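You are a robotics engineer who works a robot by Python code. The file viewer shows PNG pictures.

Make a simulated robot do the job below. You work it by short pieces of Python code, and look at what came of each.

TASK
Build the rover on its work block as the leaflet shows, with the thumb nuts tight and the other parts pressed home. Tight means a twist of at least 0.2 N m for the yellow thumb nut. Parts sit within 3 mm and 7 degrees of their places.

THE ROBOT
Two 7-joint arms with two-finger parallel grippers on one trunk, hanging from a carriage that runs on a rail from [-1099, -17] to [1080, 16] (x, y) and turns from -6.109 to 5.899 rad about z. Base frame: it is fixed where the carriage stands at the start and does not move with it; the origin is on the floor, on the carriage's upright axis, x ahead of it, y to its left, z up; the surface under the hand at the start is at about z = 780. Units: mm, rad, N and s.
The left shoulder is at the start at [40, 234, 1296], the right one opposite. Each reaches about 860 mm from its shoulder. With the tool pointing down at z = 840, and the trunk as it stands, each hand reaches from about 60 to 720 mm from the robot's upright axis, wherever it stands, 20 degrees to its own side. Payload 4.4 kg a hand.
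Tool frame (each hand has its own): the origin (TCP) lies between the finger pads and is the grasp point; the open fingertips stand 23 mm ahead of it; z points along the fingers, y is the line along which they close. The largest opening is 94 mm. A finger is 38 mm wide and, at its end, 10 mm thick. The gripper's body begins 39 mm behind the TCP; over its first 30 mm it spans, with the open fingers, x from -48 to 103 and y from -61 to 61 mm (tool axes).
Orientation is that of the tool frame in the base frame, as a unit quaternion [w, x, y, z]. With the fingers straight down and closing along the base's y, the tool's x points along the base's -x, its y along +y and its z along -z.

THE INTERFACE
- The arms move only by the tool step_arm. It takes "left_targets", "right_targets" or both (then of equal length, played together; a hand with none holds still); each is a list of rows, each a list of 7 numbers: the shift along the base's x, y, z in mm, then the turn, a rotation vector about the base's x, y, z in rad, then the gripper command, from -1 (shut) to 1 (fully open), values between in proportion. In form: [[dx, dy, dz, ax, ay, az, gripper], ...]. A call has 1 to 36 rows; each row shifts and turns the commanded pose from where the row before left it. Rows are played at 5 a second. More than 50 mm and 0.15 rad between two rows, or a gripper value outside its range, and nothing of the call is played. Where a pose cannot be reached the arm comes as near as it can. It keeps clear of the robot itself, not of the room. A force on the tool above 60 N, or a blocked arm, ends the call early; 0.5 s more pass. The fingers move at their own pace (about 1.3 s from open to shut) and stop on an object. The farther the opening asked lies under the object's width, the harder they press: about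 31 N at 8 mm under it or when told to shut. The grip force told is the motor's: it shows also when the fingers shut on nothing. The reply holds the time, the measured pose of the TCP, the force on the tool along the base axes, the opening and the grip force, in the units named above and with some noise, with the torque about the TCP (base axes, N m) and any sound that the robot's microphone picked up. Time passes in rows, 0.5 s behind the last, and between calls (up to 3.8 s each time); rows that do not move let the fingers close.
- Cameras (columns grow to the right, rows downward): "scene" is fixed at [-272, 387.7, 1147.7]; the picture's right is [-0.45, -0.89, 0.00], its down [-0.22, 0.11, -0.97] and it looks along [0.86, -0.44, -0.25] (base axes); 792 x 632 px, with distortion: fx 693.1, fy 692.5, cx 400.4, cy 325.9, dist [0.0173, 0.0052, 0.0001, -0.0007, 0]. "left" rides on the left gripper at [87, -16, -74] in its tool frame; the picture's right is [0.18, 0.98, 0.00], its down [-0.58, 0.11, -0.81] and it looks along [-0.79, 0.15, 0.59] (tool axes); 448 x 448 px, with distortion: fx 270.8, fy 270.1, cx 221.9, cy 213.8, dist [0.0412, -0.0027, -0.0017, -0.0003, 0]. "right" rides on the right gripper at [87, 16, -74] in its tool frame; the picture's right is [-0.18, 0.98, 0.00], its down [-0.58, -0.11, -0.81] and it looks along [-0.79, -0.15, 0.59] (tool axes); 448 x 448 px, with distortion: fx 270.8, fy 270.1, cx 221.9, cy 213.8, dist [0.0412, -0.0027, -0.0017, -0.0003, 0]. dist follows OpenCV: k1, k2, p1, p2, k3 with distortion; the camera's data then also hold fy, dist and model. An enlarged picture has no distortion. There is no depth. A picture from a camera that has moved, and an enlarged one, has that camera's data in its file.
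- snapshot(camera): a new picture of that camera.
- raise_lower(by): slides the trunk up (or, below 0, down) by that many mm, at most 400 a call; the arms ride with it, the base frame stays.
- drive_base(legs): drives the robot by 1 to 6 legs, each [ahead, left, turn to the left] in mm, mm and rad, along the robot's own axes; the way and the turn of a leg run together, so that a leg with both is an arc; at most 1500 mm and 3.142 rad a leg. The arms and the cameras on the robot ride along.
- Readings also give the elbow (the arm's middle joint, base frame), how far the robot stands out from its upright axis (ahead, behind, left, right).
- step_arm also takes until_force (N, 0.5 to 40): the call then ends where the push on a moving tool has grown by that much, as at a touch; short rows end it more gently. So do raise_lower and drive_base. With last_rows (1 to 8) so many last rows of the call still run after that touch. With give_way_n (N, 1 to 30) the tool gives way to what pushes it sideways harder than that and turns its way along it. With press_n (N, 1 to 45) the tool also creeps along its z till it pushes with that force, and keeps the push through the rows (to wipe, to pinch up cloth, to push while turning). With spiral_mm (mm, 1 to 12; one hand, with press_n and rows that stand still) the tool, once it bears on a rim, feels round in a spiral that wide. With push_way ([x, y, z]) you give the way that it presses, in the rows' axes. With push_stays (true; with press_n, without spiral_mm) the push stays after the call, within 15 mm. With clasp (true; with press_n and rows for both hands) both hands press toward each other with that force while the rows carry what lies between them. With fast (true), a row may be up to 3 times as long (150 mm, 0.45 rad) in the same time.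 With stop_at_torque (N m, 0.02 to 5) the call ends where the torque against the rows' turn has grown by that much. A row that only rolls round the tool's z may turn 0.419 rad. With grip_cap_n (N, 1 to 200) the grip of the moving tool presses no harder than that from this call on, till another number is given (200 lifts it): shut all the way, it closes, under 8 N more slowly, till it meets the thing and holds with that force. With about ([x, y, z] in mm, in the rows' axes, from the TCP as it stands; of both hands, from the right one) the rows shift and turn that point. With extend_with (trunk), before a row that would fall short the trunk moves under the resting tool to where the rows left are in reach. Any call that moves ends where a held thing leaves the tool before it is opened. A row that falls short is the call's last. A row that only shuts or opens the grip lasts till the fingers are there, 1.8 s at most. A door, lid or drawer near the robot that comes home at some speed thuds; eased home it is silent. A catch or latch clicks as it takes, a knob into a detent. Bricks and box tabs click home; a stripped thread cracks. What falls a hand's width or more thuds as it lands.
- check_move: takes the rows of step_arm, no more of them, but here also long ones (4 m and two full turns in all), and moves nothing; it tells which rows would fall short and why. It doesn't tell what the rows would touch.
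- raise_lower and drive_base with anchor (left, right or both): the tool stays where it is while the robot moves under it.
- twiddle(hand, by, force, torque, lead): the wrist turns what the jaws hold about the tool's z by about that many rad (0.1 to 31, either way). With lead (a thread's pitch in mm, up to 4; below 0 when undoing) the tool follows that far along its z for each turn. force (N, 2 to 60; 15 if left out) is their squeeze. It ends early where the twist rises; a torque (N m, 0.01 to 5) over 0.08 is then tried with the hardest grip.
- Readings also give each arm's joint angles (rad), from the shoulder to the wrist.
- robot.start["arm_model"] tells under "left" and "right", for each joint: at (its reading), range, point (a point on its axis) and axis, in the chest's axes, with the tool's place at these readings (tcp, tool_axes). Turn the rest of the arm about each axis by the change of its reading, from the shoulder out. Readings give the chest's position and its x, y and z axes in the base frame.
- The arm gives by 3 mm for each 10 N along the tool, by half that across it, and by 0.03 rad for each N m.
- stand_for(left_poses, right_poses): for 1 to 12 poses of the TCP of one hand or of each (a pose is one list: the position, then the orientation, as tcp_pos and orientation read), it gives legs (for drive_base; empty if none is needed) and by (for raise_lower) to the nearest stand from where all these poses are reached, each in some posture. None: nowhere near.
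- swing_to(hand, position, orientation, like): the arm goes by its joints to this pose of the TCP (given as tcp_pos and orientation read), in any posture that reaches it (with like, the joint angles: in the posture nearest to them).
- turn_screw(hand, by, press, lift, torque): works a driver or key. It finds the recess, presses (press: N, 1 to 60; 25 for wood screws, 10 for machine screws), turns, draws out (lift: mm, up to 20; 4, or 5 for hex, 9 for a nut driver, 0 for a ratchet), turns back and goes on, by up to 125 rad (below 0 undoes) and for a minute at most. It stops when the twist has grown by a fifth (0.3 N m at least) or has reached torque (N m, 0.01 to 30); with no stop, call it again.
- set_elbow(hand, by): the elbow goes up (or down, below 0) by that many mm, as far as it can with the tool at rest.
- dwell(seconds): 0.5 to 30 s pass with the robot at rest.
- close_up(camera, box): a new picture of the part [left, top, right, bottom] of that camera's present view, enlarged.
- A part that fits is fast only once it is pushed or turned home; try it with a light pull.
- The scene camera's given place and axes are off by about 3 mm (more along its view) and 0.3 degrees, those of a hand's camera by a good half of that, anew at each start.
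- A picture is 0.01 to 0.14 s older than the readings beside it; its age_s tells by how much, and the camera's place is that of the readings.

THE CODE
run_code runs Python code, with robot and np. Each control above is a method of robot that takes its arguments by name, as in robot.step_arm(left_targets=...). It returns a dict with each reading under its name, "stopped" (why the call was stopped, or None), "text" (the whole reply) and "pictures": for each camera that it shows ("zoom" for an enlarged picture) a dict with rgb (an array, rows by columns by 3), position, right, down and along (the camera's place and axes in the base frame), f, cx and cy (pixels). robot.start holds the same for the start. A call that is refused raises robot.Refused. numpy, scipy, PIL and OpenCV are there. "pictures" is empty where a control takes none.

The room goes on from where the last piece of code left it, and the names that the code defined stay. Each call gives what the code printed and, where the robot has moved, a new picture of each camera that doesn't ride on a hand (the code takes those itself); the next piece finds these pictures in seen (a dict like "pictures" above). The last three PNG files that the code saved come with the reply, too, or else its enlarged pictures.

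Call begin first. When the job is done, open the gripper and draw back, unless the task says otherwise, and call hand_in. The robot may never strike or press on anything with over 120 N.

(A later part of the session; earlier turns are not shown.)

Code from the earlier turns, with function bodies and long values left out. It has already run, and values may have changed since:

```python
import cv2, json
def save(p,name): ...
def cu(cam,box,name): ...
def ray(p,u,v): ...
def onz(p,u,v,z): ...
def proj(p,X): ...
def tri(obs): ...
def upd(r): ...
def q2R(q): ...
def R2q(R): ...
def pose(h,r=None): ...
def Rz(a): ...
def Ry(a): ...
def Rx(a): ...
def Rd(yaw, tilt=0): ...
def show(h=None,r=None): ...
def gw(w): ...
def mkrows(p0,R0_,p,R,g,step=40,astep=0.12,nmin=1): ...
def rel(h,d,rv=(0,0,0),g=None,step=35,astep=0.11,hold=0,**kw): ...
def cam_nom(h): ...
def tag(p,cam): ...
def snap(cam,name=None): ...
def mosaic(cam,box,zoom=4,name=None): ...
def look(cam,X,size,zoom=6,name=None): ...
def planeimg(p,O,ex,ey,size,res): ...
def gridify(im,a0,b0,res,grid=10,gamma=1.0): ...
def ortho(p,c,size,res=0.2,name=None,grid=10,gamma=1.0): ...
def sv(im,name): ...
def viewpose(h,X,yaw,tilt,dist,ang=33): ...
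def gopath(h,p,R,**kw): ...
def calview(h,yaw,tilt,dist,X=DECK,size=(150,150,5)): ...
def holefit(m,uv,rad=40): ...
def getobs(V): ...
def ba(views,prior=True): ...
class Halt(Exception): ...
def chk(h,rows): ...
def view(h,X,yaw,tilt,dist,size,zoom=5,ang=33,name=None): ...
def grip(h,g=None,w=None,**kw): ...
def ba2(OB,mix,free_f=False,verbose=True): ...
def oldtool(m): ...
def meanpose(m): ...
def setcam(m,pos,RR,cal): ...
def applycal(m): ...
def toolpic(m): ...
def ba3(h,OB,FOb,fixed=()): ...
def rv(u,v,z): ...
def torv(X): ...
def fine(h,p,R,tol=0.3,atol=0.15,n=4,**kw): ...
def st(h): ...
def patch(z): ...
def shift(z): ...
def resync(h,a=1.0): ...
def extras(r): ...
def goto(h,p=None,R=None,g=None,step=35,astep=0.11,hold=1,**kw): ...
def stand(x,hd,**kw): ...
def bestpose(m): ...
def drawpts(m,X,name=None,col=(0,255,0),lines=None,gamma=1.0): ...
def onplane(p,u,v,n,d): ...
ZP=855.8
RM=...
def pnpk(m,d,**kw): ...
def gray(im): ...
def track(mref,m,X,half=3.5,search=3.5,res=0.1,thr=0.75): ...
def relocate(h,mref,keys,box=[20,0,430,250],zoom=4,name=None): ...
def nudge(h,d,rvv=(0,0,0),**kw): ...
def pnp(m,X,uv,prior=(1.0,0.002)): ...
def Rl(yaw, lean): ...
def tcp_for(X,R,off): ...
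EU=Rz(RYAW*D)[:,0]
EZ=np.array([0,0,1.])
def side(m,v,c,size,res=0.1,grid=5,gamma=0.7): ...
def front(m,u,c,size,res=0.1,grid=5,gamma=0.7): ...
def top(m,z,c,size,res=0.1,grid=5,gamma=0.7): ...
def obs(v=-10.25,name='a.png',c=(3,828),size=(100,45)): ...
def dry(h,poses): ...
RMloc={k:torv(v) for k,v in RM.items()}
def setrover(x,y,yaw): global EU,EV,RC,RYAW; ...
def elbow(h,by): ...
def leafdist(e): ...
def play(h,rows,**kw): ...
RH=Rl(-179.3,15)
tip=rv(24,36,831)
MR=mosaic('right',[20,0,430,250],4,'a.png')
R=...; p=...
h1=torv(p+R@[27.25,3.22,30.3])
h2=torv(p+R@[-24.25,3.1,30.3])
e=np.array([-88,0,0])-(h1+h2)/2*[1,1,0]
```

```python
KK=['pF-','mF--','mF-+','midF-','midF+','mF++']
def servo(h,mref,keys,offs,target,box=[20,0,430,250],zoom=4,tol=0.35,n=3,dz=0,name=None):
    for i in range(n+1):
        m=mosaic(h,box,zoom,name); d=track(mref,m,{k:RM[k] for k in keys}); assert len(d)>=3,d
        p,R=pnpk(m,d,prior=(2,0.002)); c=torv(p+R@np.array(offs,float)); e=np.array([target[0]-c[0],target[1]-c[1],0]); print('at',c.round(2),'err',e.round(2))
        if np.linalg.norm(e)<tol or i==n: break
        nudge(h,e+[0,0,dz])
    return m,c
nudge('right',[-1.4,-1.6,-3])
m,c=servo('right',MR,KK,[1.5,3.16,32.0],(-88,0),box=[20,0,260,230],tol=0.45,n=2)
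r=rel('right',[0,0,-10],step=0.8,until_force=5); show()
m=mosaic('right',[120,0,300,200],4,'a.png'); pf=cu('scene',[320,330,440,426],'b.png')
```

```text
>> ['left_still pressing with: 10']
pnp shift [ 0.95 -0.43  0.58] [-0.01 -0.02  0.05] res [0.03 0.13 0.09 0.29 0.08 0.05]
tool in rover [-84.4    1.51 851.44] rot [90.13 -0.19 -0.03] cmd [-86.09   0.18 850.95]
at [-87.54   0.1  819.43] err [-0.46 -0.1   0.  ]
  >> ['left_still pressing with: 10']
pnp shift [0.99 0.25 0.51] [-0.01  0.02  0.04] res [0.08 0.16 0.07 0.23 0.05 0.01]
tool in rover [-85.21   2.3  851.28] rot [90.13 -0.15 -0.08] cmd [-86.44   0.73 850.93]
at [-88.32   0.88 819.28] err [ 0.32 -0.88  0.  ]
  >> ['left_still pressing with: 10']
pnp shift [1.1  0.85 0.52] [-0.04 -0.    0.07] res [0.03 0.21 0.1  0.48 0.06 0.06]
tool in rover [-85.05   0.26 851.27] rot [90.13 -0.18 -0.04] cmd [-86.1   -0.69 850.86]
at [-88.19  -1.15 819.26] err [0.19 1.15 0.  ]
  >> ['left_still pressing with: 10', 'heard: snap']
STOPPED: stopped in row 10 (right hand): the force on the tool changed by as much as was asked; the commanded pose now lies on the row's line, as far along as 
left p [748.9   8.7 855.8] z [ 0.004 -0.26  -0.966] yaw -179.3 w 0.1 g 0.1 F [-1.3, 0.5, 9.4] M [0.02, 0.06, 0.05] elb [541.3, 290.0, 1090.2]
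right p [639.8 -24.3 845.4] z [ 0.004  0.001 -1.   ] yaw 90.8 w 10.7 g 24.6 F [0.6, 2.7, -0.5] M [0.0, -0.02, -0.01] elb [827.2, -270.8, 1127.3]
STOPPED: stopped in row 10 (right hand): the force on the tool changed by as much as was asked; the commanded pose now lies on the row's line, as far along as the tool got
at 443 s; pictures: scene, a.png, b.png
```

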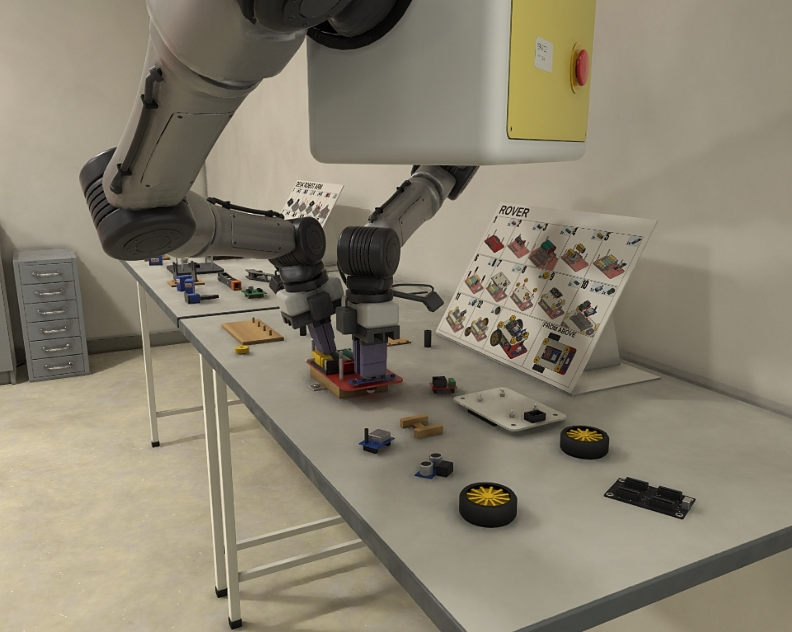

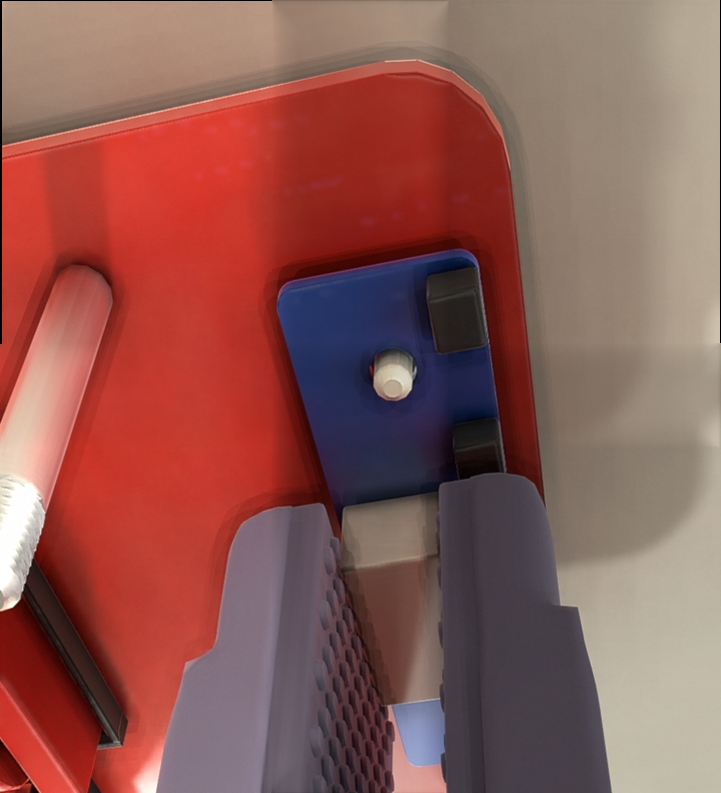

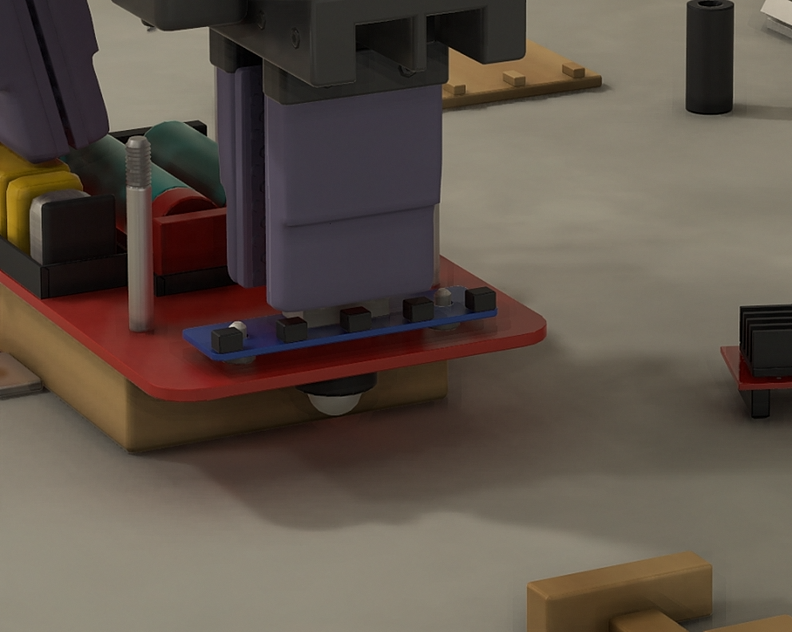

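```python
r=rel('right',[0,0,-5],step=0.7,until_force=9); show('right')
if not r['stopped']: rel('right',[0,0,2.5])
rel('right',[0,0,0.5]); grip('right',w=18); rel('right',[0,0,45],step=12,hold=1)
rel('left',[0,0,12],step=4); rel('left',[0,20,60]); goto('left',[740,170,970],Rd(-120)); grip('left',g=1)
goto('right',[740,-50,940],Rd(90)); grip('right',g=1); show()
pf=cu('scene',[300,320,420,416],'b.png')
SP=view('right',[880,-110,800],75,15,330,(200,260,30),zoom=3,name='a.png')
```

```text
>> ['left_still pressing with: 10']
STOPPED: stopped in row 7 (right hand): the force on the tool changed by as much as was asked; the commanded pose now lies on the row's line, as far along as t
right p [639.8 -24.4 845.4] z [ 0.001  0.001 -1.   ] yaw 90.8 w 10.7 g 24.7 F [1.2, 1.9, -0.7] M [-0.07, -0.04, 0.02] elb [827.2, -270.8, 1127.3]
STOPPED: stopped in row 7 (right hand): the force on the tool changed by as much as was asked; the commanded pose now lies on the row's line, as far along as the tool got
  >> ['left_still pressing with: 10']
  >> ['left_still pressing with: 10']
  >> ['left_still pressing with: 10']
right width 18.0 grip 0.0 F [-0.9, -0.6, -0.5]
  >> ['left_still pressing with: 10']
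left width 93.7 grip 0.1 F [-0.3, 0.2, 0.3]
right width 93.8 grip 0.0 F [-0.5, 0.6, 0.3]
left p [742.4 172.6 970.3] z [-0.    -0.007 -1.   ] yaw -119.7 w 93.7 g 0.1 F [0.9, 0.4, 0.5] M [0.02, 0.02, 0.01] elb [521.6, 410.1, 1147.9]
right p [739.6 -51.2 939.5] z [-0.001  0.004 -1.   ] yaw 90.0 w 93.8 g 0.0 F [-0.5, 0.6, 0.3] M [-0.02, 0.05, -0.02] elb [825.3, -348.6, 1215.8]
right p [ 871.3 -147.6 1017.9] z [-0.072 -0.251 -0.965] yaw 75.0 w 93.8 g 0.2 F [-1.2, -0.3, 1.6] M [-0.03, -0.02, 0.02] elb [793.1, -402.8, 1273.4]
at 460 s; pictures: scene, b.png, a.png
```

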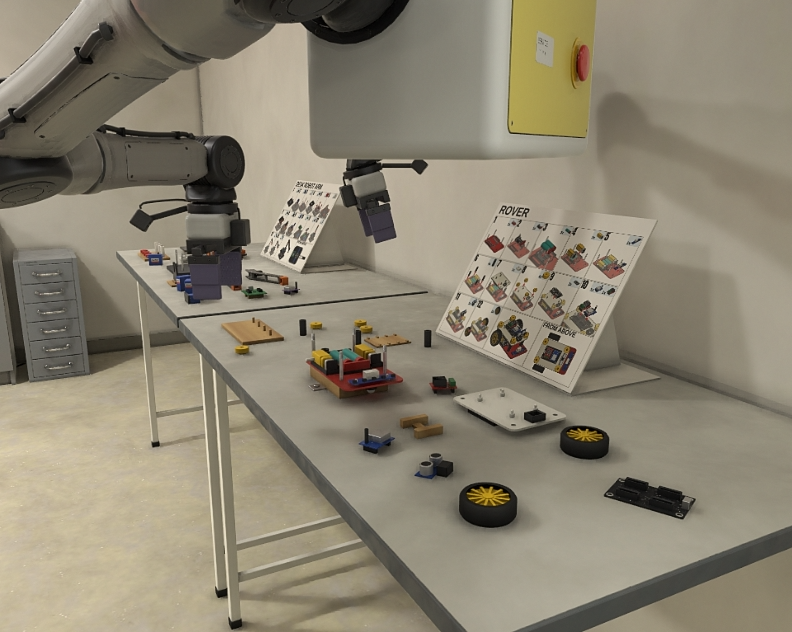

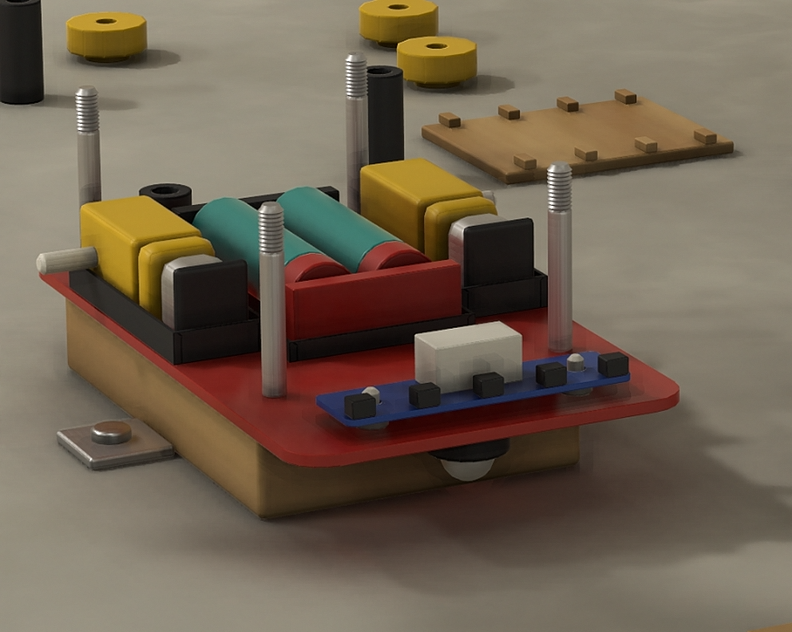

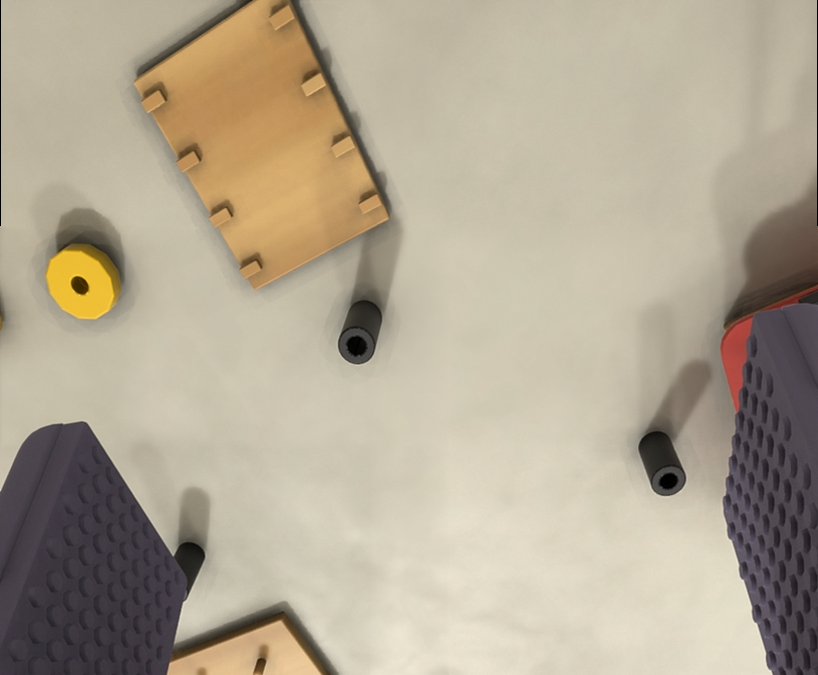

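```python
print(onz(SP,668,481,811.5),onz(SP,356,345,811.5),onz(SP,80,286,792))
S1=np.array([828.1,-24.0]); grip('right',w=30)
goto('right',[828,-24,930],Rd(180)); goto('right',[*S1,865],Rd(180)); show('right')
m=look('right',[*S1,800],(24,24,36),zoom=6,name='b.png'); ortho(m,[*S1,811.3],(30,30),0.06,'a.png',gamma=0.6,grid=2);
```

```text
[829.101 -25.276 811.5  ] [ 918.162 -126.204  811.5  ] [1008.789 -184.897  792.   ]
right width 29.7 grip 0.1 F [0.3, -0.2, 0.5]
right p [828.1 -24.8 865.7] z [ 0.002  0.002 -1.   ] yaw -180.0 w 29.7 g 0.1 F [-0.2, -0.2, 0.3] M [-0.01, -0.02, -0.01] elb [842.9, -301.7, 1199.6]
at 468 s; pictures: scene, b.png, a.png
```

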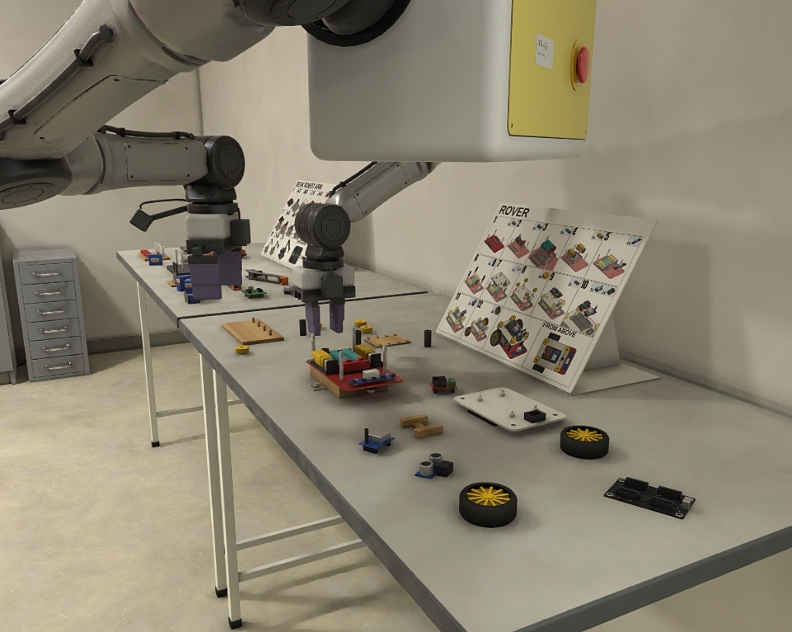

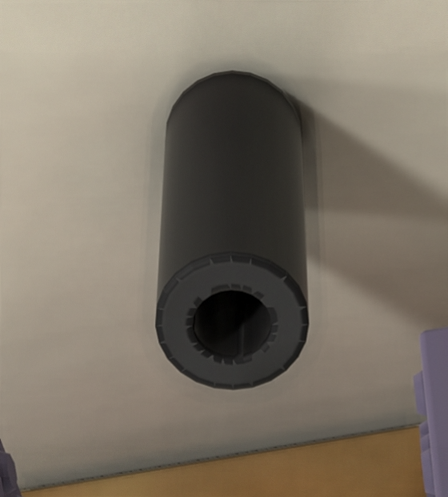

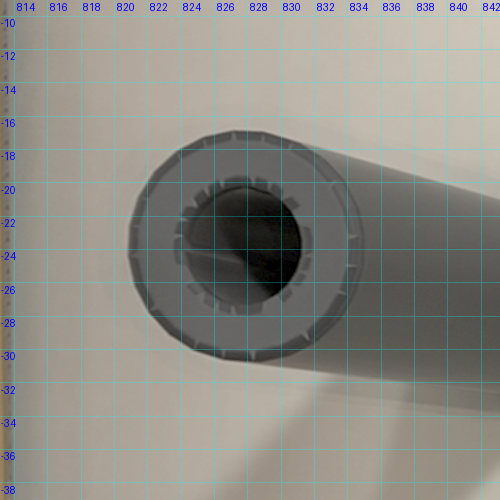

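```python
S1=np.array([827.9,-23.9])
goto('right',[*S1,825],Rd(180),step=6,until_force=4)
r=grip('right',g=-1,grip_cap_n=22); pg=bestpose(snap('right'))[0]; print(pg); assert 12<r['right_width']<15
rel('right',[0,0,25],step=8); goto('right',[*S1,925],Rd(180.7))
offS=np.array([0,0,45.])
goto('right',tcp_for(RM['pR-']+[0,0,14],Rd(180.7),offS),Rd(180.7)); show('right')
p,R=viewpose('left',rv(0,0,856),-90,-38,310); goto('left',p,R); show('left')
ML=look('left',rv(0,0,855),(135,85,50),zoom=6,name='a.png')
MR=mosaic('right',[60,0,400,250],4,'b.png')
```

```text
right width 12.7 grip 16.6 F [-0.7, 0.0, 0.1]
[828.559 -23.858 825.187]
right p [784.9 -59.7 916. ] z [ 0.002  0.002 -1.   ] yaw -178.9 w 12.7 g 16.6 F [0.0, 0.4, -0.3] M [0.03, 0.01, -0.05] elb [821.8, -350.4, 1224.7]
left p [725.9 154.2 952.9] z [-0.002 -0.611 -0.792] yaw -89.9 w 93.7 g 0.1 F [-0.6, -0.3, 0.1] M [0.0, 0.0, 0.01] elb [445.8, 424.9, 1069.1]
at 478 s; pictures: scene, a.png, b.png
```

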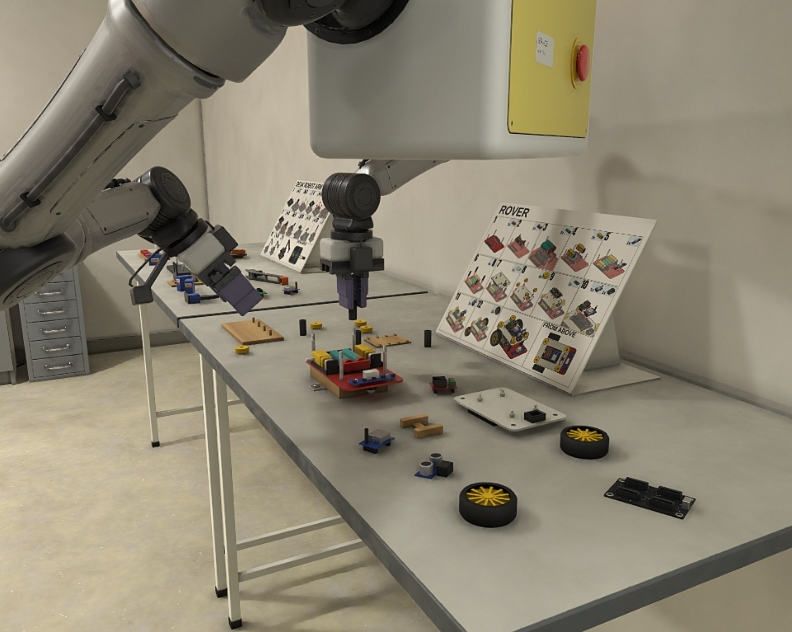

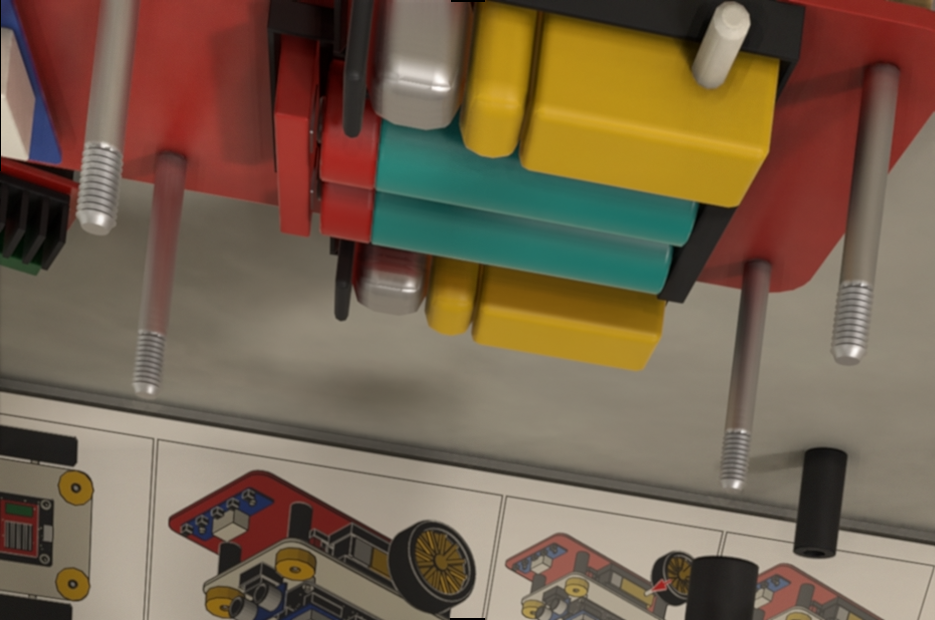

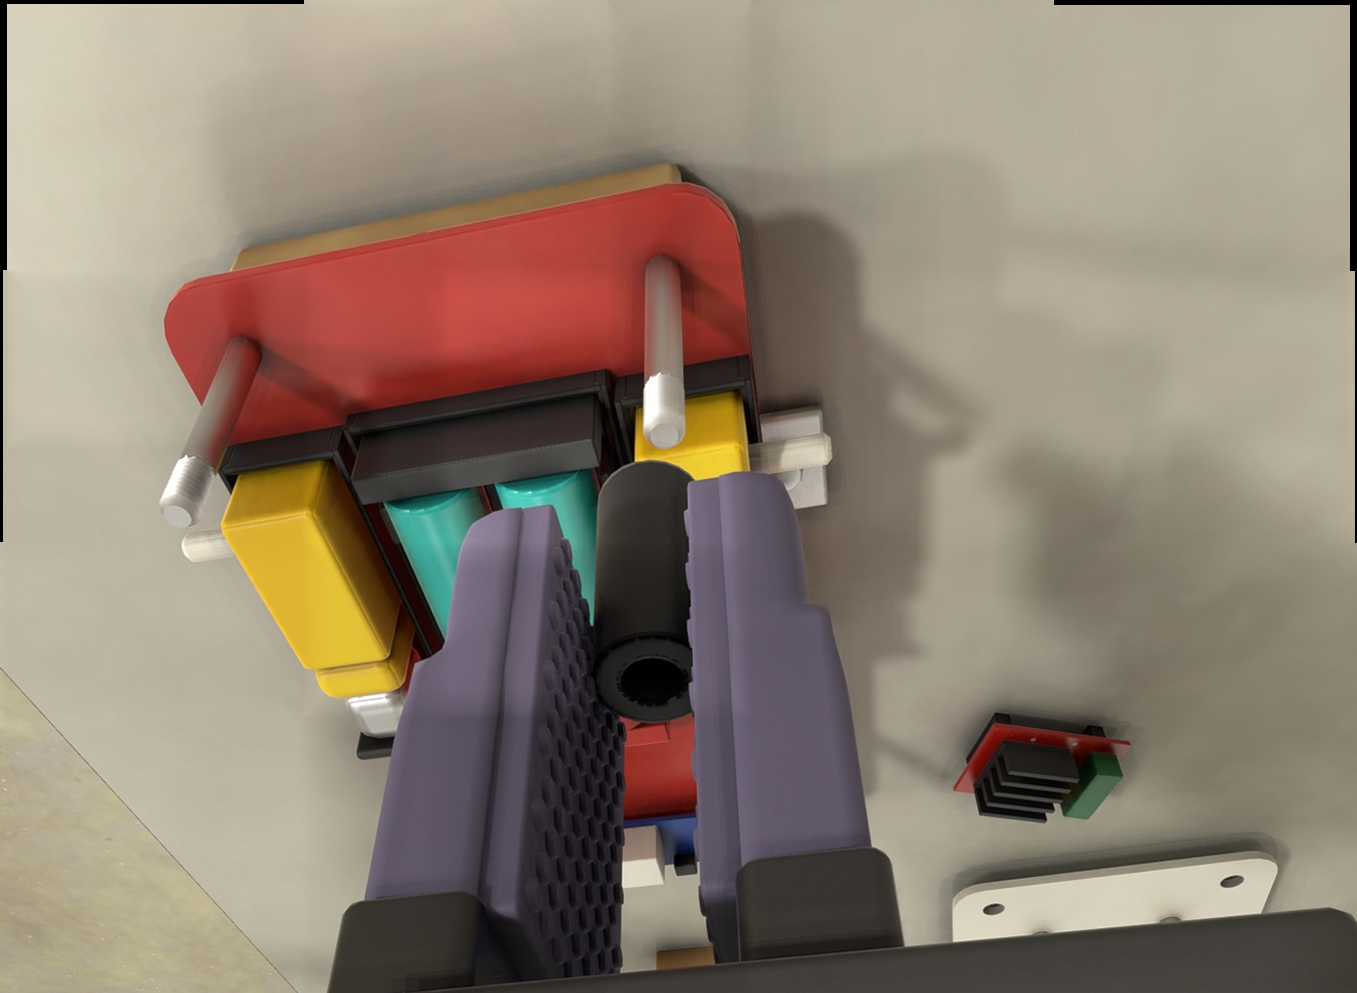

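```python
POSTS=['pF+','pF-','pR+','pR-']
pnpk(ML,{'pF+':(95,229),'pF-':(146,392),'pR+':(847,359),'pR-':(732,486)},prior=(2,0.002))
p,R=pnpk(MR,{'pR-':(664,433),'pR+':(177,516),'mR--':(754,377),'mR++':(220,463),'midR-':(613,383),'midR+':(344,426)},prior=(2,0.002))
t=toolpic(MR); print('top in tool',onplane(t,652,680,[0,0,1],14.2)); print('bottom in rover',torv(p+R@offS))
MRr=MR; ML0=ML
def lside(post,zc=862,size=(40,50),res=0.1):
    u0,v0,_=RMloc[post]
    m=look('left',rv(0,0,858),(135,85,56),zoom=6)
    d=track(ML0,m,{k:RM[k] for k in POSTS},half=4,search=5); pnpk(m,d,prior=(2,0.002))
    return m,side(m,v0,(u0,zc),size,res,grid=2,gamma=0.7)
m,im=lside('pR-'); sv(im,'a.png')
```

```text
pnp shift [-1.01  0.08 -0.56] [-0.03 -0.13 -0.1 ] res [0.19 0.04 0.09 0.2 ]
tool in rover [  1.54 178.01 952.26] rot [-90.77 -37.69   0.46] cmd [  2.36 178.74 952.39]
pnp shift [-1.31  1.73 -0.01] [0.08 0.05 0.01] res [0.45 0.49 0.1  1.13 0.99 0.26]
tool in rover [ 57.78 -34.48 916.05] rot [-179.63    0.04   -0.17] cmd [ 58.59 -36.51 915.16]
top in tool [-0.492 -0.067 14.2  ]
bottom in rover [ 57.817 -34.352 871.055]
pnp shift [-1.03 -0.07 -0.49] [ 0.   -0.07 -0.06] res [0.07 0.04 0.08 0.08]
tool in rover [  1.51 177.87 952.33] rot [-90.69 -37.65   0.39] cmd [  2.36 178.74 952.39]
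at 478 s; pictures: a.png
```

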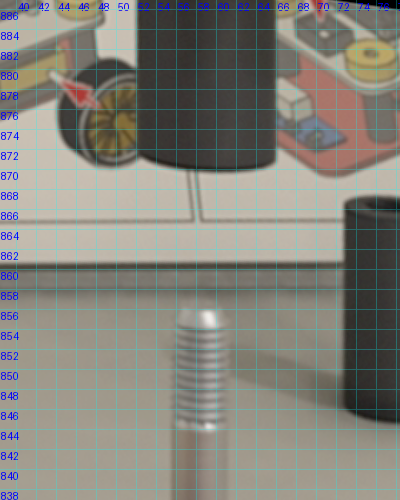

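```python
nudge('right',[-0.2,-2.1,-11])
m,im=lside('pR-'); 
def vcheck(post,mref,keys,off=offS):
    m=mosaic('right',[60,0,400,250],4); d=track(mref,m,{k:RM[k] for k in keys}); p,R=pnpk(m,d,prior=(2,0.002)); c=torv(p+R@off); print('own cam: bottom at',c.round(2)); return m,c
mm,c=vcheck('pR-',MRr,['pR+','mR--','mR++','midR-','midR+'])
sv(im,'a.png'); save(mm,'b.png')
```

```text
pnp shift [-1.12 -0.19 -0.63] [-0.01 -0.05 -0.05] res [0.06 0.07 0.07 0.14]
tool in rover [  0.99 177.85 951.98] rot [-90.73 -37.58   0.42] cmd [  2.36 178.74 952.39]
pnp shift [-2.39  1.89  0.34] [ 0.01  0.02 -0.  ] res [0.05 0.04 0.04 0.08 0.07]
tool in rover [ 55.92 -37.07 904.84] rot [-179.62    0.03   -0.03] cmd [ 58.4  -39.06 904.32]
own cam: bottom at [ 55.94 -37.05 859.84]
at 478 s; pictures: scene, a.png, b.png
```

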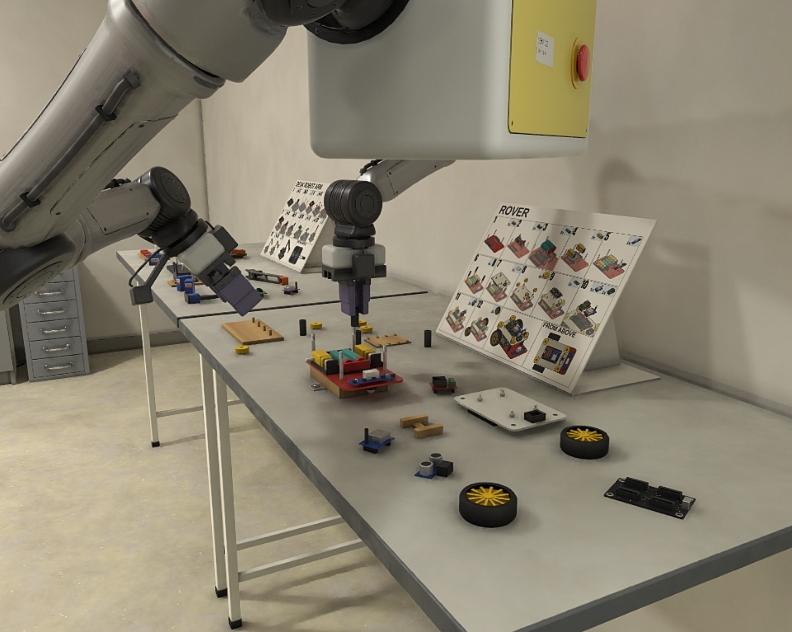

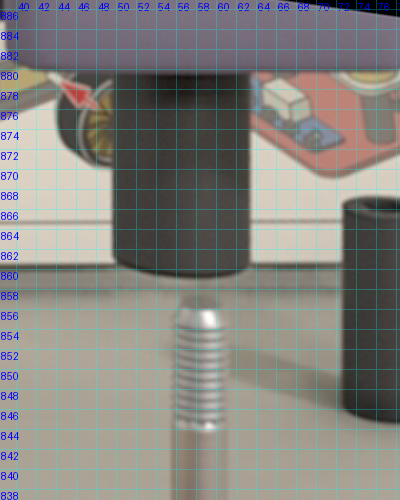

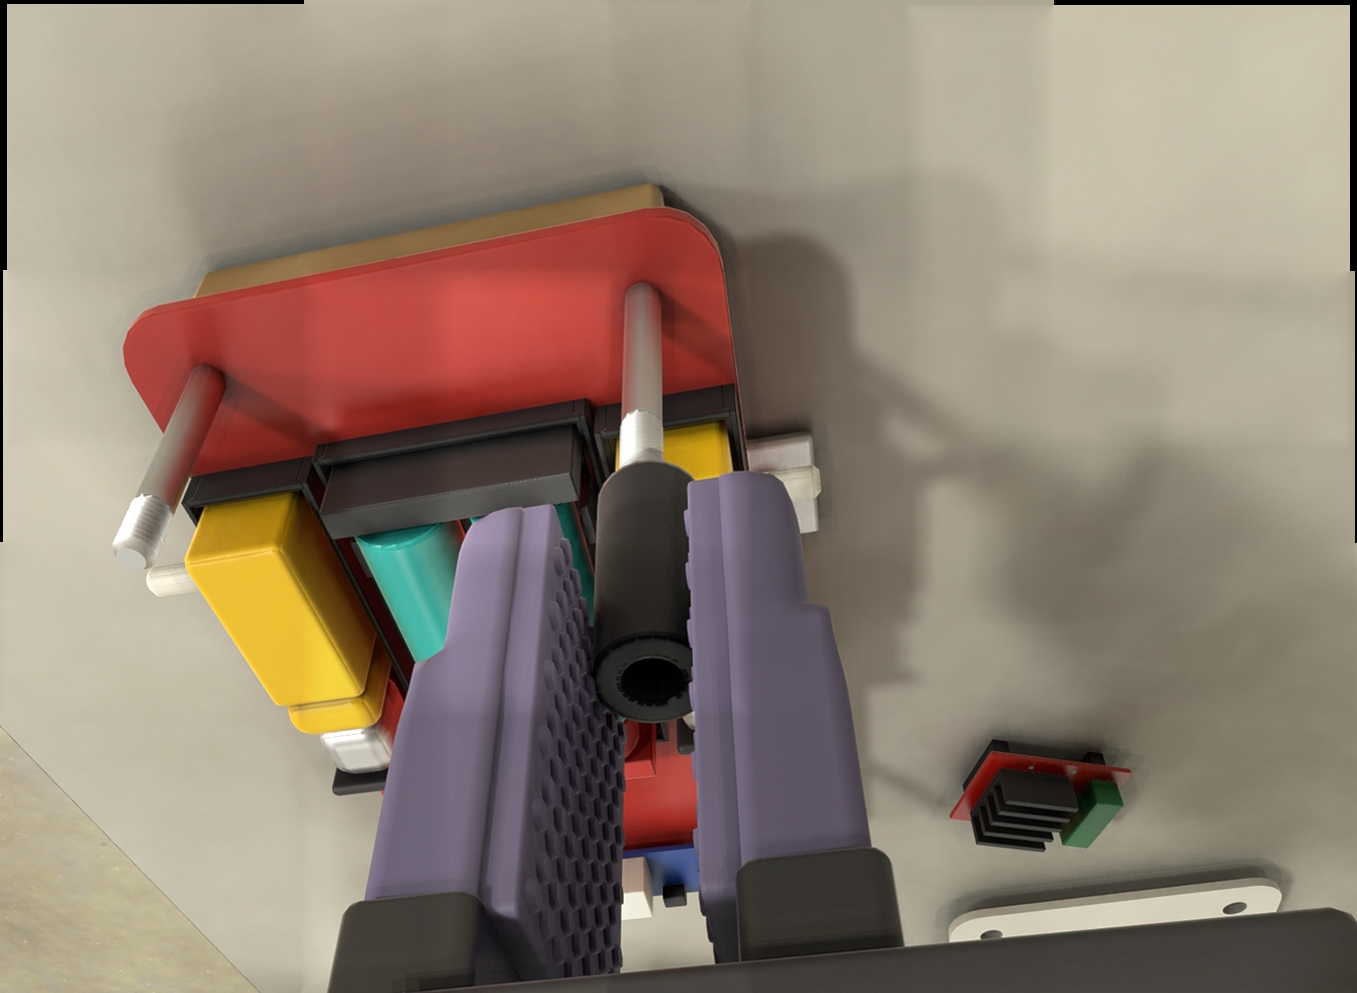

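```python
def spacer_u(m,post,z0,z1):
    u0,v0,_=RMloc[post]; res=0.1
    g=gray(planeimg(m,rv(u0,v0,(z0+z1)/2),EU,EZ,(30,z1-z0),res)).mean(0); g=cv2.GaussianBlur(g[None],(0,0),1.2)[0]
    dg=np.gradient(g); n=139; sc=[-dg[i-2:i+3].min()+dg[i+n-2:i+n+3].max() if True else 0 for i in range(3,len(g)-n-3)]
    i=int(np.argmax(sc))+3; a=i-2+dg[i-2:i+3].argmin(); b=i+n-2+dg[i+n-2:i+n+3].argmax()
    return u0+((a+b)/2-(len(g)-1)/2)*res
print(spacer_u(m,'pR-',864,869))
nudge('right',[1.6,0.4,-1.5])
m,im=lside('pR-'); print('u',spacer_u(m,'pR-',863,868)); mm,c=vcheck('pR-',MRr,['pR+','mR--','mR++','midR-','midR+'])
r=rel('right',[0,0,-10],step=1,until_force=3); show('right')
m,im2=lside('pR-'); sv(np.hstack([im,im2]),'a.png')
```

```text
56.499999999999964
pnp shift [-1.15  0.05 -0.52] [ 0.01 -0.04 -0.04] res [0.07 0.02 0.07]
tool in rover [  1.26 178.08 952.19] rot [-90.73 -37.56   0.42] cmd [  2.36 178.74 952.39]
u 58.19999999999997
pnp shift [-2.41  1.56 -0.24] [0.03 0.02 0.04] res [0.04 0.07 0.04 0.04 0.06]
tool in rover [ 57.21 -36.42 903.68] rot [-179.65    0.06   -0.09] cmd [ 59.98 -38.57 903.06]
own cam: bottom at [ 57.26 -36.35 858.68]
right p [786.1 -61.9 894.3] z [ 0.002  0.002 -1.   ] yaw -178.9 w 12.7 g 16.3 F [0.0, -0.8, -0.4] M [0.0, -0.02, -0.01] elb [824.3, -343.7, 1214.5]
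pnp shift [-1.13  0.   -0.45] [ 0.   -0.05 -0.04] res [0.08 0.01 0.08]
tool in rover [  1.27 177.94 952.17] rot [-90.74 -37.57   0.43] cmd [  2.36 178.74 952.39]
at 481 s; pictures: scene, a.png
```

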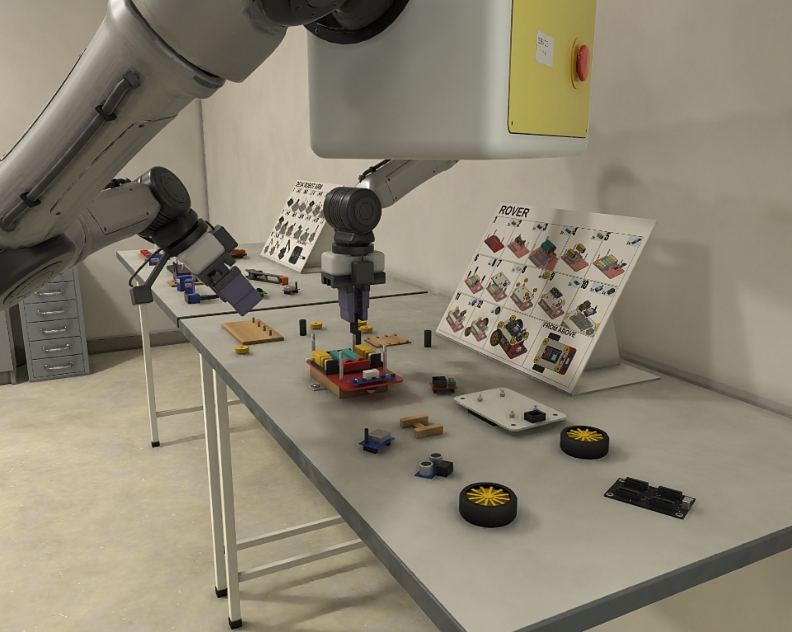

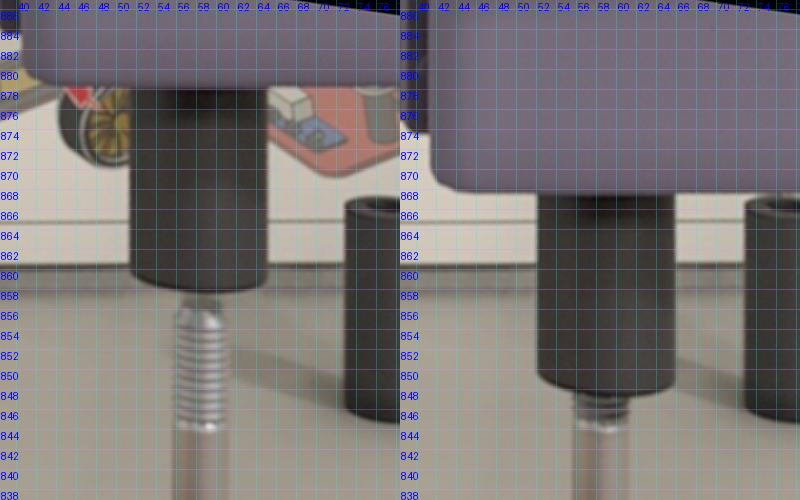

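```python
def spacer_down():
    z=pose('right')[0][2]
    r=rel('right',[0,0,-(z-858)],step=3,until_force=4); show('right'); assert not r['stopped']
    r=rel('right',[0,0,-8],step=1,until_force=4); show('right'); assert r['stopped']
    rel('right',[0,0,0.5]); grip('right',w=22); rel('right',[0,0,25],step=8); rel('right',[0,0,40]); grip('right',w=30)
def find_top(m,c,z,rad,size=36,res=0.08):
    "centre of the ring top: fit of outer rim and bore by edge strength"
    g=gray(planeimg(m,[c[0],c[1],z],[1,0,0],[0,1,0],size,res)); g=cv2.GaussianBlur(np.log(g+8),(0,0),1.5)
    gx=cv2.Sobel(g,cv2.CV_32F,1,0); gy=cv2.Sobel(g,cv2.CV_32F,0,1); n=g.shape[0]
    K=int(max(rad)/res)+4; yy,xx=np.mgrid[-K:K+1,-K:K+1]; rr=np.hypot(xx,yy)+1e-6
    w=sum(np.exp(-((rr-r_/res)/2.0)**2)/r_ for r_ in rad)
    sc=cv2.filter2D(gx,-1,(w*xx/rr).astype(np.float32))+cv2.filter2D(gy,-1,(w*yy/rr).astype(np.float32))
    i,j=np.unravel_index(sc.argmax(),sc.shape); return np.array([c[0]+(j-(n-1)/2)*res,c[1]-(i-(n-1)/2)*res])
def spacer_look(S,yaw,name='a.png'):
    goto('right',[*S,865],Rd(yaw)); show('right')
    m=look('right',[*S,800],(30,30,36),zoom=5); c=find_top(m,S,811.3,[3.5,7.0]); print('spacer at',c)
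    ortho(m,[*c,811.3],(30,30),0.08,name,gamma=0.6,grid=2); return c
spacer_down()
S2=np.array([917.5,-125.2]); goto('right',[*S2,920],Rd(180)); S2=spacer_look(S2,180)
```

```text
right p [786.8 -60.6 856. ] z [ 0.002  0.002 -1.   ] yaw -178.9 w 12.7 g 17.2 F [-0.6, -1.6, -0.6] M [-0.04, 0.01, -0.01] elb [827.7, -332.1, 1200.5]
STOPPED: stopped in row 5 (right hand): the force on the tool changed by as much as was asked; the commanded pose now lies on the row's line, as far along as t
right p [786.4 -62.3 854.6] z [ 0.002  0.002 -1.   ] yaw -178.9 w 12.7 g 16.8 F [-0.7, 0.5, 0.8] M [0.02, 0.0, 0.01] elb [828.0, -327.6, 1198.6]
STOPPED: stopped in row 5 (right hand): the force on the tool changed by as much as was asked; the commanded pose now lies on the row's line, as far along as the tool got
right width 21.8 grip 0.0 F [-0.1, 0.4, 0.0]
right width 29.9 grip 0.2 F [0.0, -0.5, 0.3]
right p [ 917.7 -123.3  865.2] z [ 0.     0.002 -1.   ] yaw -180.0 w 29.9 g 0.0 F [0.2, -0.4, -0.4] M [0.01, 0.02, 0.03] elb [817.0, -362.1, 1230.1]
spacer at [ 918.34 -123.88]
at 493 s; pictures: scene, a.png
```

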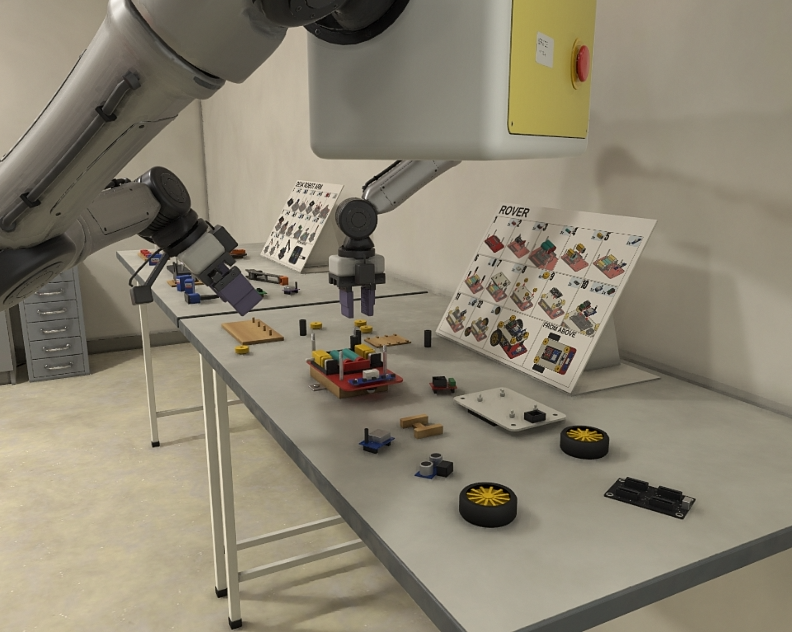

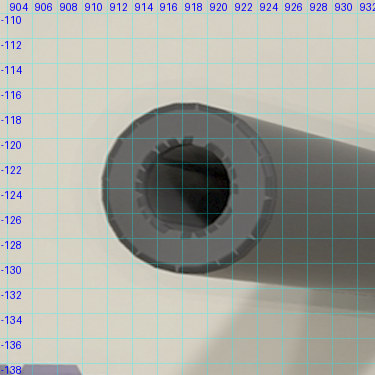

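```python
def spacer_pick(S,yaw):
    goto('right',[*S,825],Rd(yaw),step=6,until_force=4)
    r=grip('right',g=-1,grip_cap_n=22); assert 12<r['right_width']<15
    rel('right',[0,0,25],step=8); goto('right',[*S,925],Rd(yaw))
def spacer_align(post,mref,keys,n=4):
    u0,v0,_=RMloc[post]
    for i in range(n):
        m,im=lside(post); mm,c=vcheck(post,mref,keys); zb=c[2]
        u=spacer_u(m,post,zb+4,zb+9); cu_=torv(m['position']); u+= (c[1]-v0)*(cu_[0]-u0)/(cu_[1]-v0)
        e=np.array([u0-u,v0-c[1],0]); print('  err',e.round(2),'gap %.1f'%(zb-ZP))
        if np.linalg.norm(e)<0.7 and zb-ZP<4.5: break
        nudge('right',e*0.85+[0,0,-max(0,zb-ZP-3)])
    r=rel('right',[0,0,-(zb-ZP)-8],step=1,until_force=3); show('right')
    m,im2=lside(post); sv(np.hstack([im,im2]),'a.png'); return r
spacer_pick(S2,180)
goto('right',tcp_for(RM['pR+']+[0,0,22],Rd(180.7),offS),Rd(180.7)); goto('right',tcp_for(RM['pR+']+[1,-1.5,5],Rd(180.7),offS),Rd(180.7),step=8); show()
r=spacer_align('pR+',MRr,['pR-','mR--','mR++','midR-','midR+'])
```

```text
right width 13.0 grip 18.3 F [-0.4, 0.0, 0.2]
left p [725.7 154.2 952.8] z [ 0.    -0.61  -0.792] yaw -89.9 w 93.7 g 0.1 F [-0.4, -0.2, 0.7] M [-0.01, -0.05, 0.01] elb [447.3, 425.6, 1068.9]
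right p [783.9  11.4 905.4] z [ 0.  0. -1.] yaw -179.5 w 13.0 g 18.8 F [-0.7, -0.7, -0.1] M [0.01, 0.0, 0.01] elb [847.4, -276.6, 1205.5]
pnp shift [-1.29 -0.08 -0.76] [-0.01 -0.03 -0.03] res [0.06 2.66 0.03 0.07]
tool in rover [  1.11 177.86 951.96] rot [-90.73 -37.62   0.46] cmd [  2.36 178.74 952.39]
pnp shift [-1.72  0.63  0.4 ] [0.03 0.01 0.04] res [0.11 0.12 0.05]
tool in rover [ 56.93  36.08 905.8 ] rot [179.73   0.03  -0.07] cmd [ 59.24  34.93 905.68]
own cam: bottom at [ 56.95  36.13 860.8 ]
  err [0.58 0.42 0.  ] gap 5.0
pnp shift [-0.73  0.5  -0.34] [0.01 0.   0.03] res [0.55 2.04]
tool in rover [  1.62 178.53 952.27] rot [-90.63 -37.57   0.36] cmd [  2.36 178.74 952.39]
pnp shift [-1.42  1.22  0.97] [0.02 0.01 0.03] res [0.04 0.09 0.09]
tool in rover [ 57.12  37.02 903.13] rot [179.76  -0.01  -0.02] cmd [ 59.47  35.52 903.33]
own cam: bottom at [ 57.11  37.03 858.13]
  err [-0.66 -0.48  0.  ] gap 2.3
pnp shift [-0.75  0.54 -0.44] [0.01 0.   0.03] res [0.57 2.02]
tool in rover [  1.65 178.52 952.28] rot [-90.63 -37.57   0.36] cmd [  2.36 178.74 952.39]
pnp shift [-1.42  1.32  0.97] [0.02 0.01 0.03] res [0.04 0.09 0.09]
tool in rover [ 57.13  37.07 903.27] rot [179.76  -0.01  -0.02] cmd [ 58.89  35.37 903.11]
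own cam: bottom at [ 57.12  37.09 858.27]
  err [-0.65 -0.54  0.  ] gap 2.5
pnp shift [-0.75  0.53 -0.4 ] [0.01 0.   0.03] res [0.56 2.04]
tool in rover [  1.61 178.36 952.22] rot [-90.63 -37.57   0.36] cmd [  2.36 178.74 952.39]
pnp shift [-1.11  0.75  0.16] [0.03 0.01 0.05] res [0.07 0.16 0.1 ]
tool in rover [ 56.84  36.03 903.61] rot [179.69   0.06  -0.04] cmd [ 58.48  34.87 903.08]
own cam: bottom at [ 56.89  36.06 858.61]
  err [-0.19  0.49  0.  ] gap 2.8
right p [783.6  11.2 892. ] z [ 0.  0. -1.] yaw -179.5 w 13.0 g 18.0 F [-0.5, 0.7, -0.3] M [0.02, 0.03, 0.0] elb [851.3, -275.1, 1196.1]
pnp shift [-0.76  0.56 -0.47] [0.01 0.   0.03] res [0.58 2.03]
tool in rover [  1.65 178.49 952.25] rot [-90.63 -37.57   0.36] cmd [  2.36 178.74 952.39]
at 507 s; pictures: scene, a.png
```

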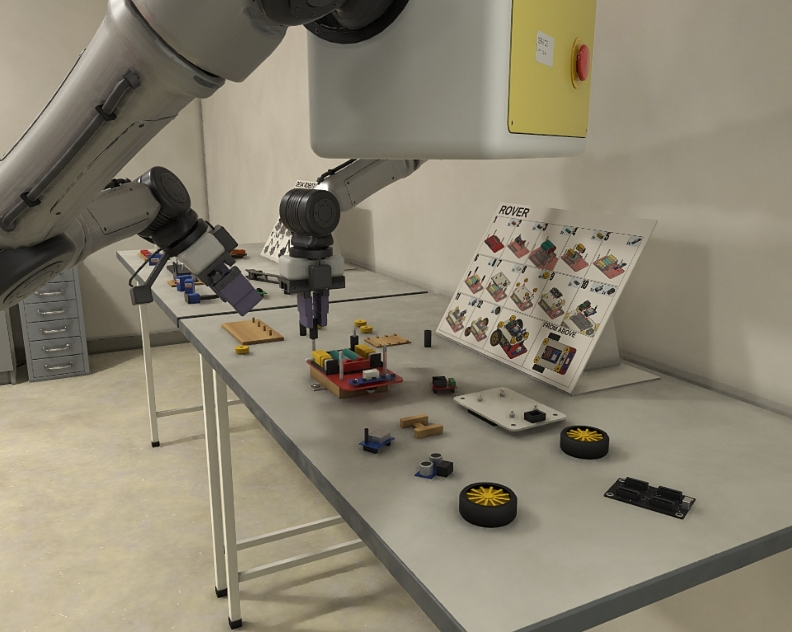

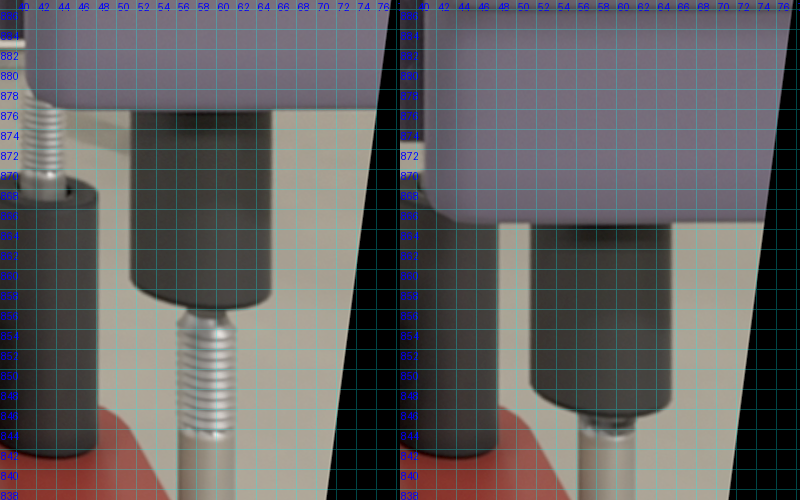

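```python
spacer_down()
goto('right',[850,-130,920],Rd(120)); show('right'); elbow('right',60)
goto('right',[853,-190,905],Rd(60)); show('right')
goto('right',[855,-240,885],Rd(0)); show('right')
```

```text
STOPPED: stopped in row 3 (right hand): the force on the tool changed by as much as was asked; the commanded pose now lies on the row's line, as far along as t
right p [783.9  11.6 889.9] z [ 0.  0. -1.] yaw -179.5 w 13.0 g 18.6 F [0.8, 0.9, 0.6] M [0.02, -0.01, 0.01] elb [847.9, -272.5, 1194.5]
STOPPED: stopped in row 3 (right hand): the force on the tool changed by as much as was asked; the commanded pose now lies on the row's line, as far along as the tool got
Traceback (most recent call last):
  File "code87", line 2, in <module>
    spacer_down()
    ~~~~~~~~~~~^^
  File "code85", line 4, in spacer_down
    r=rel('right',[0,0,-(z-858)],step=3,until_force=4); show('right'); assert not r['stopped']
                                                                              ^^^^^^^^^^^^^^^^
AssertionError
at 508 s; pictures: scene
```

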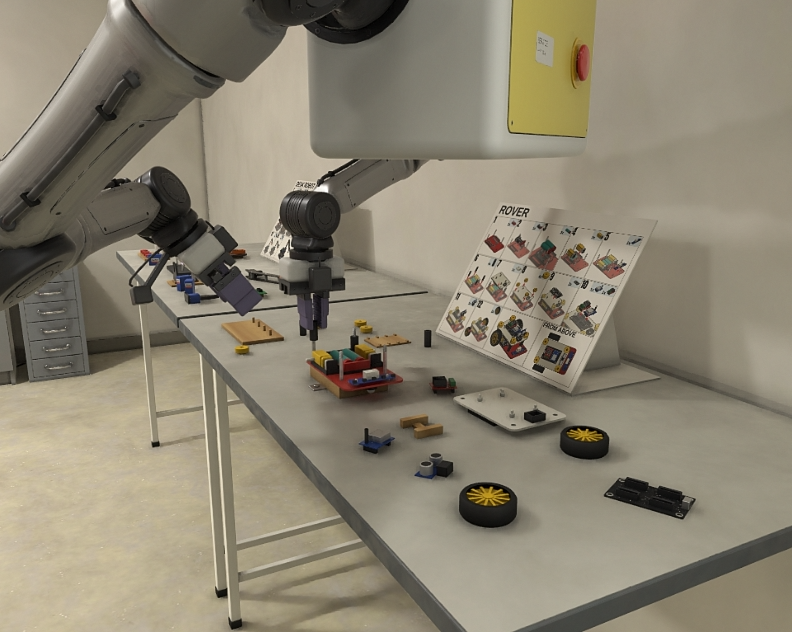

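```python
m,im=lside('pR+',zc=850); print(spacer_u(m,'pR+',849,854)); mm,c=vcheck('pR+',MRr,['pR-','mR--','mR++','midR-','midR+']); sv(im,'a.png')
pf=cu('scene',[285,310,345,358],'b.png')
```

```text
pnp shift [-0.77  0.52 -0.45] [0.01 0.   0.03] res [0.56 2.13]
tool in rover [  1.69 178.45 952.27] rot [-90.63 -37.57   0.36] cmd [  2.36 178.74 952.39]
58.39999999999995
pnp shift [-0.77  1.16  0.31] [-0.    0.   -0.01] res [6.46 3.21 0.59 0.77]
tool in rover [ 57.59  36.45 890.33] rot [179.66   0.04   0.07] cmd [ 59.03  34.88 889.9 ]
own cam: bottom at [ 57.62  36.4  845.33]
at 508 s; pictures: a.png, b.png
```

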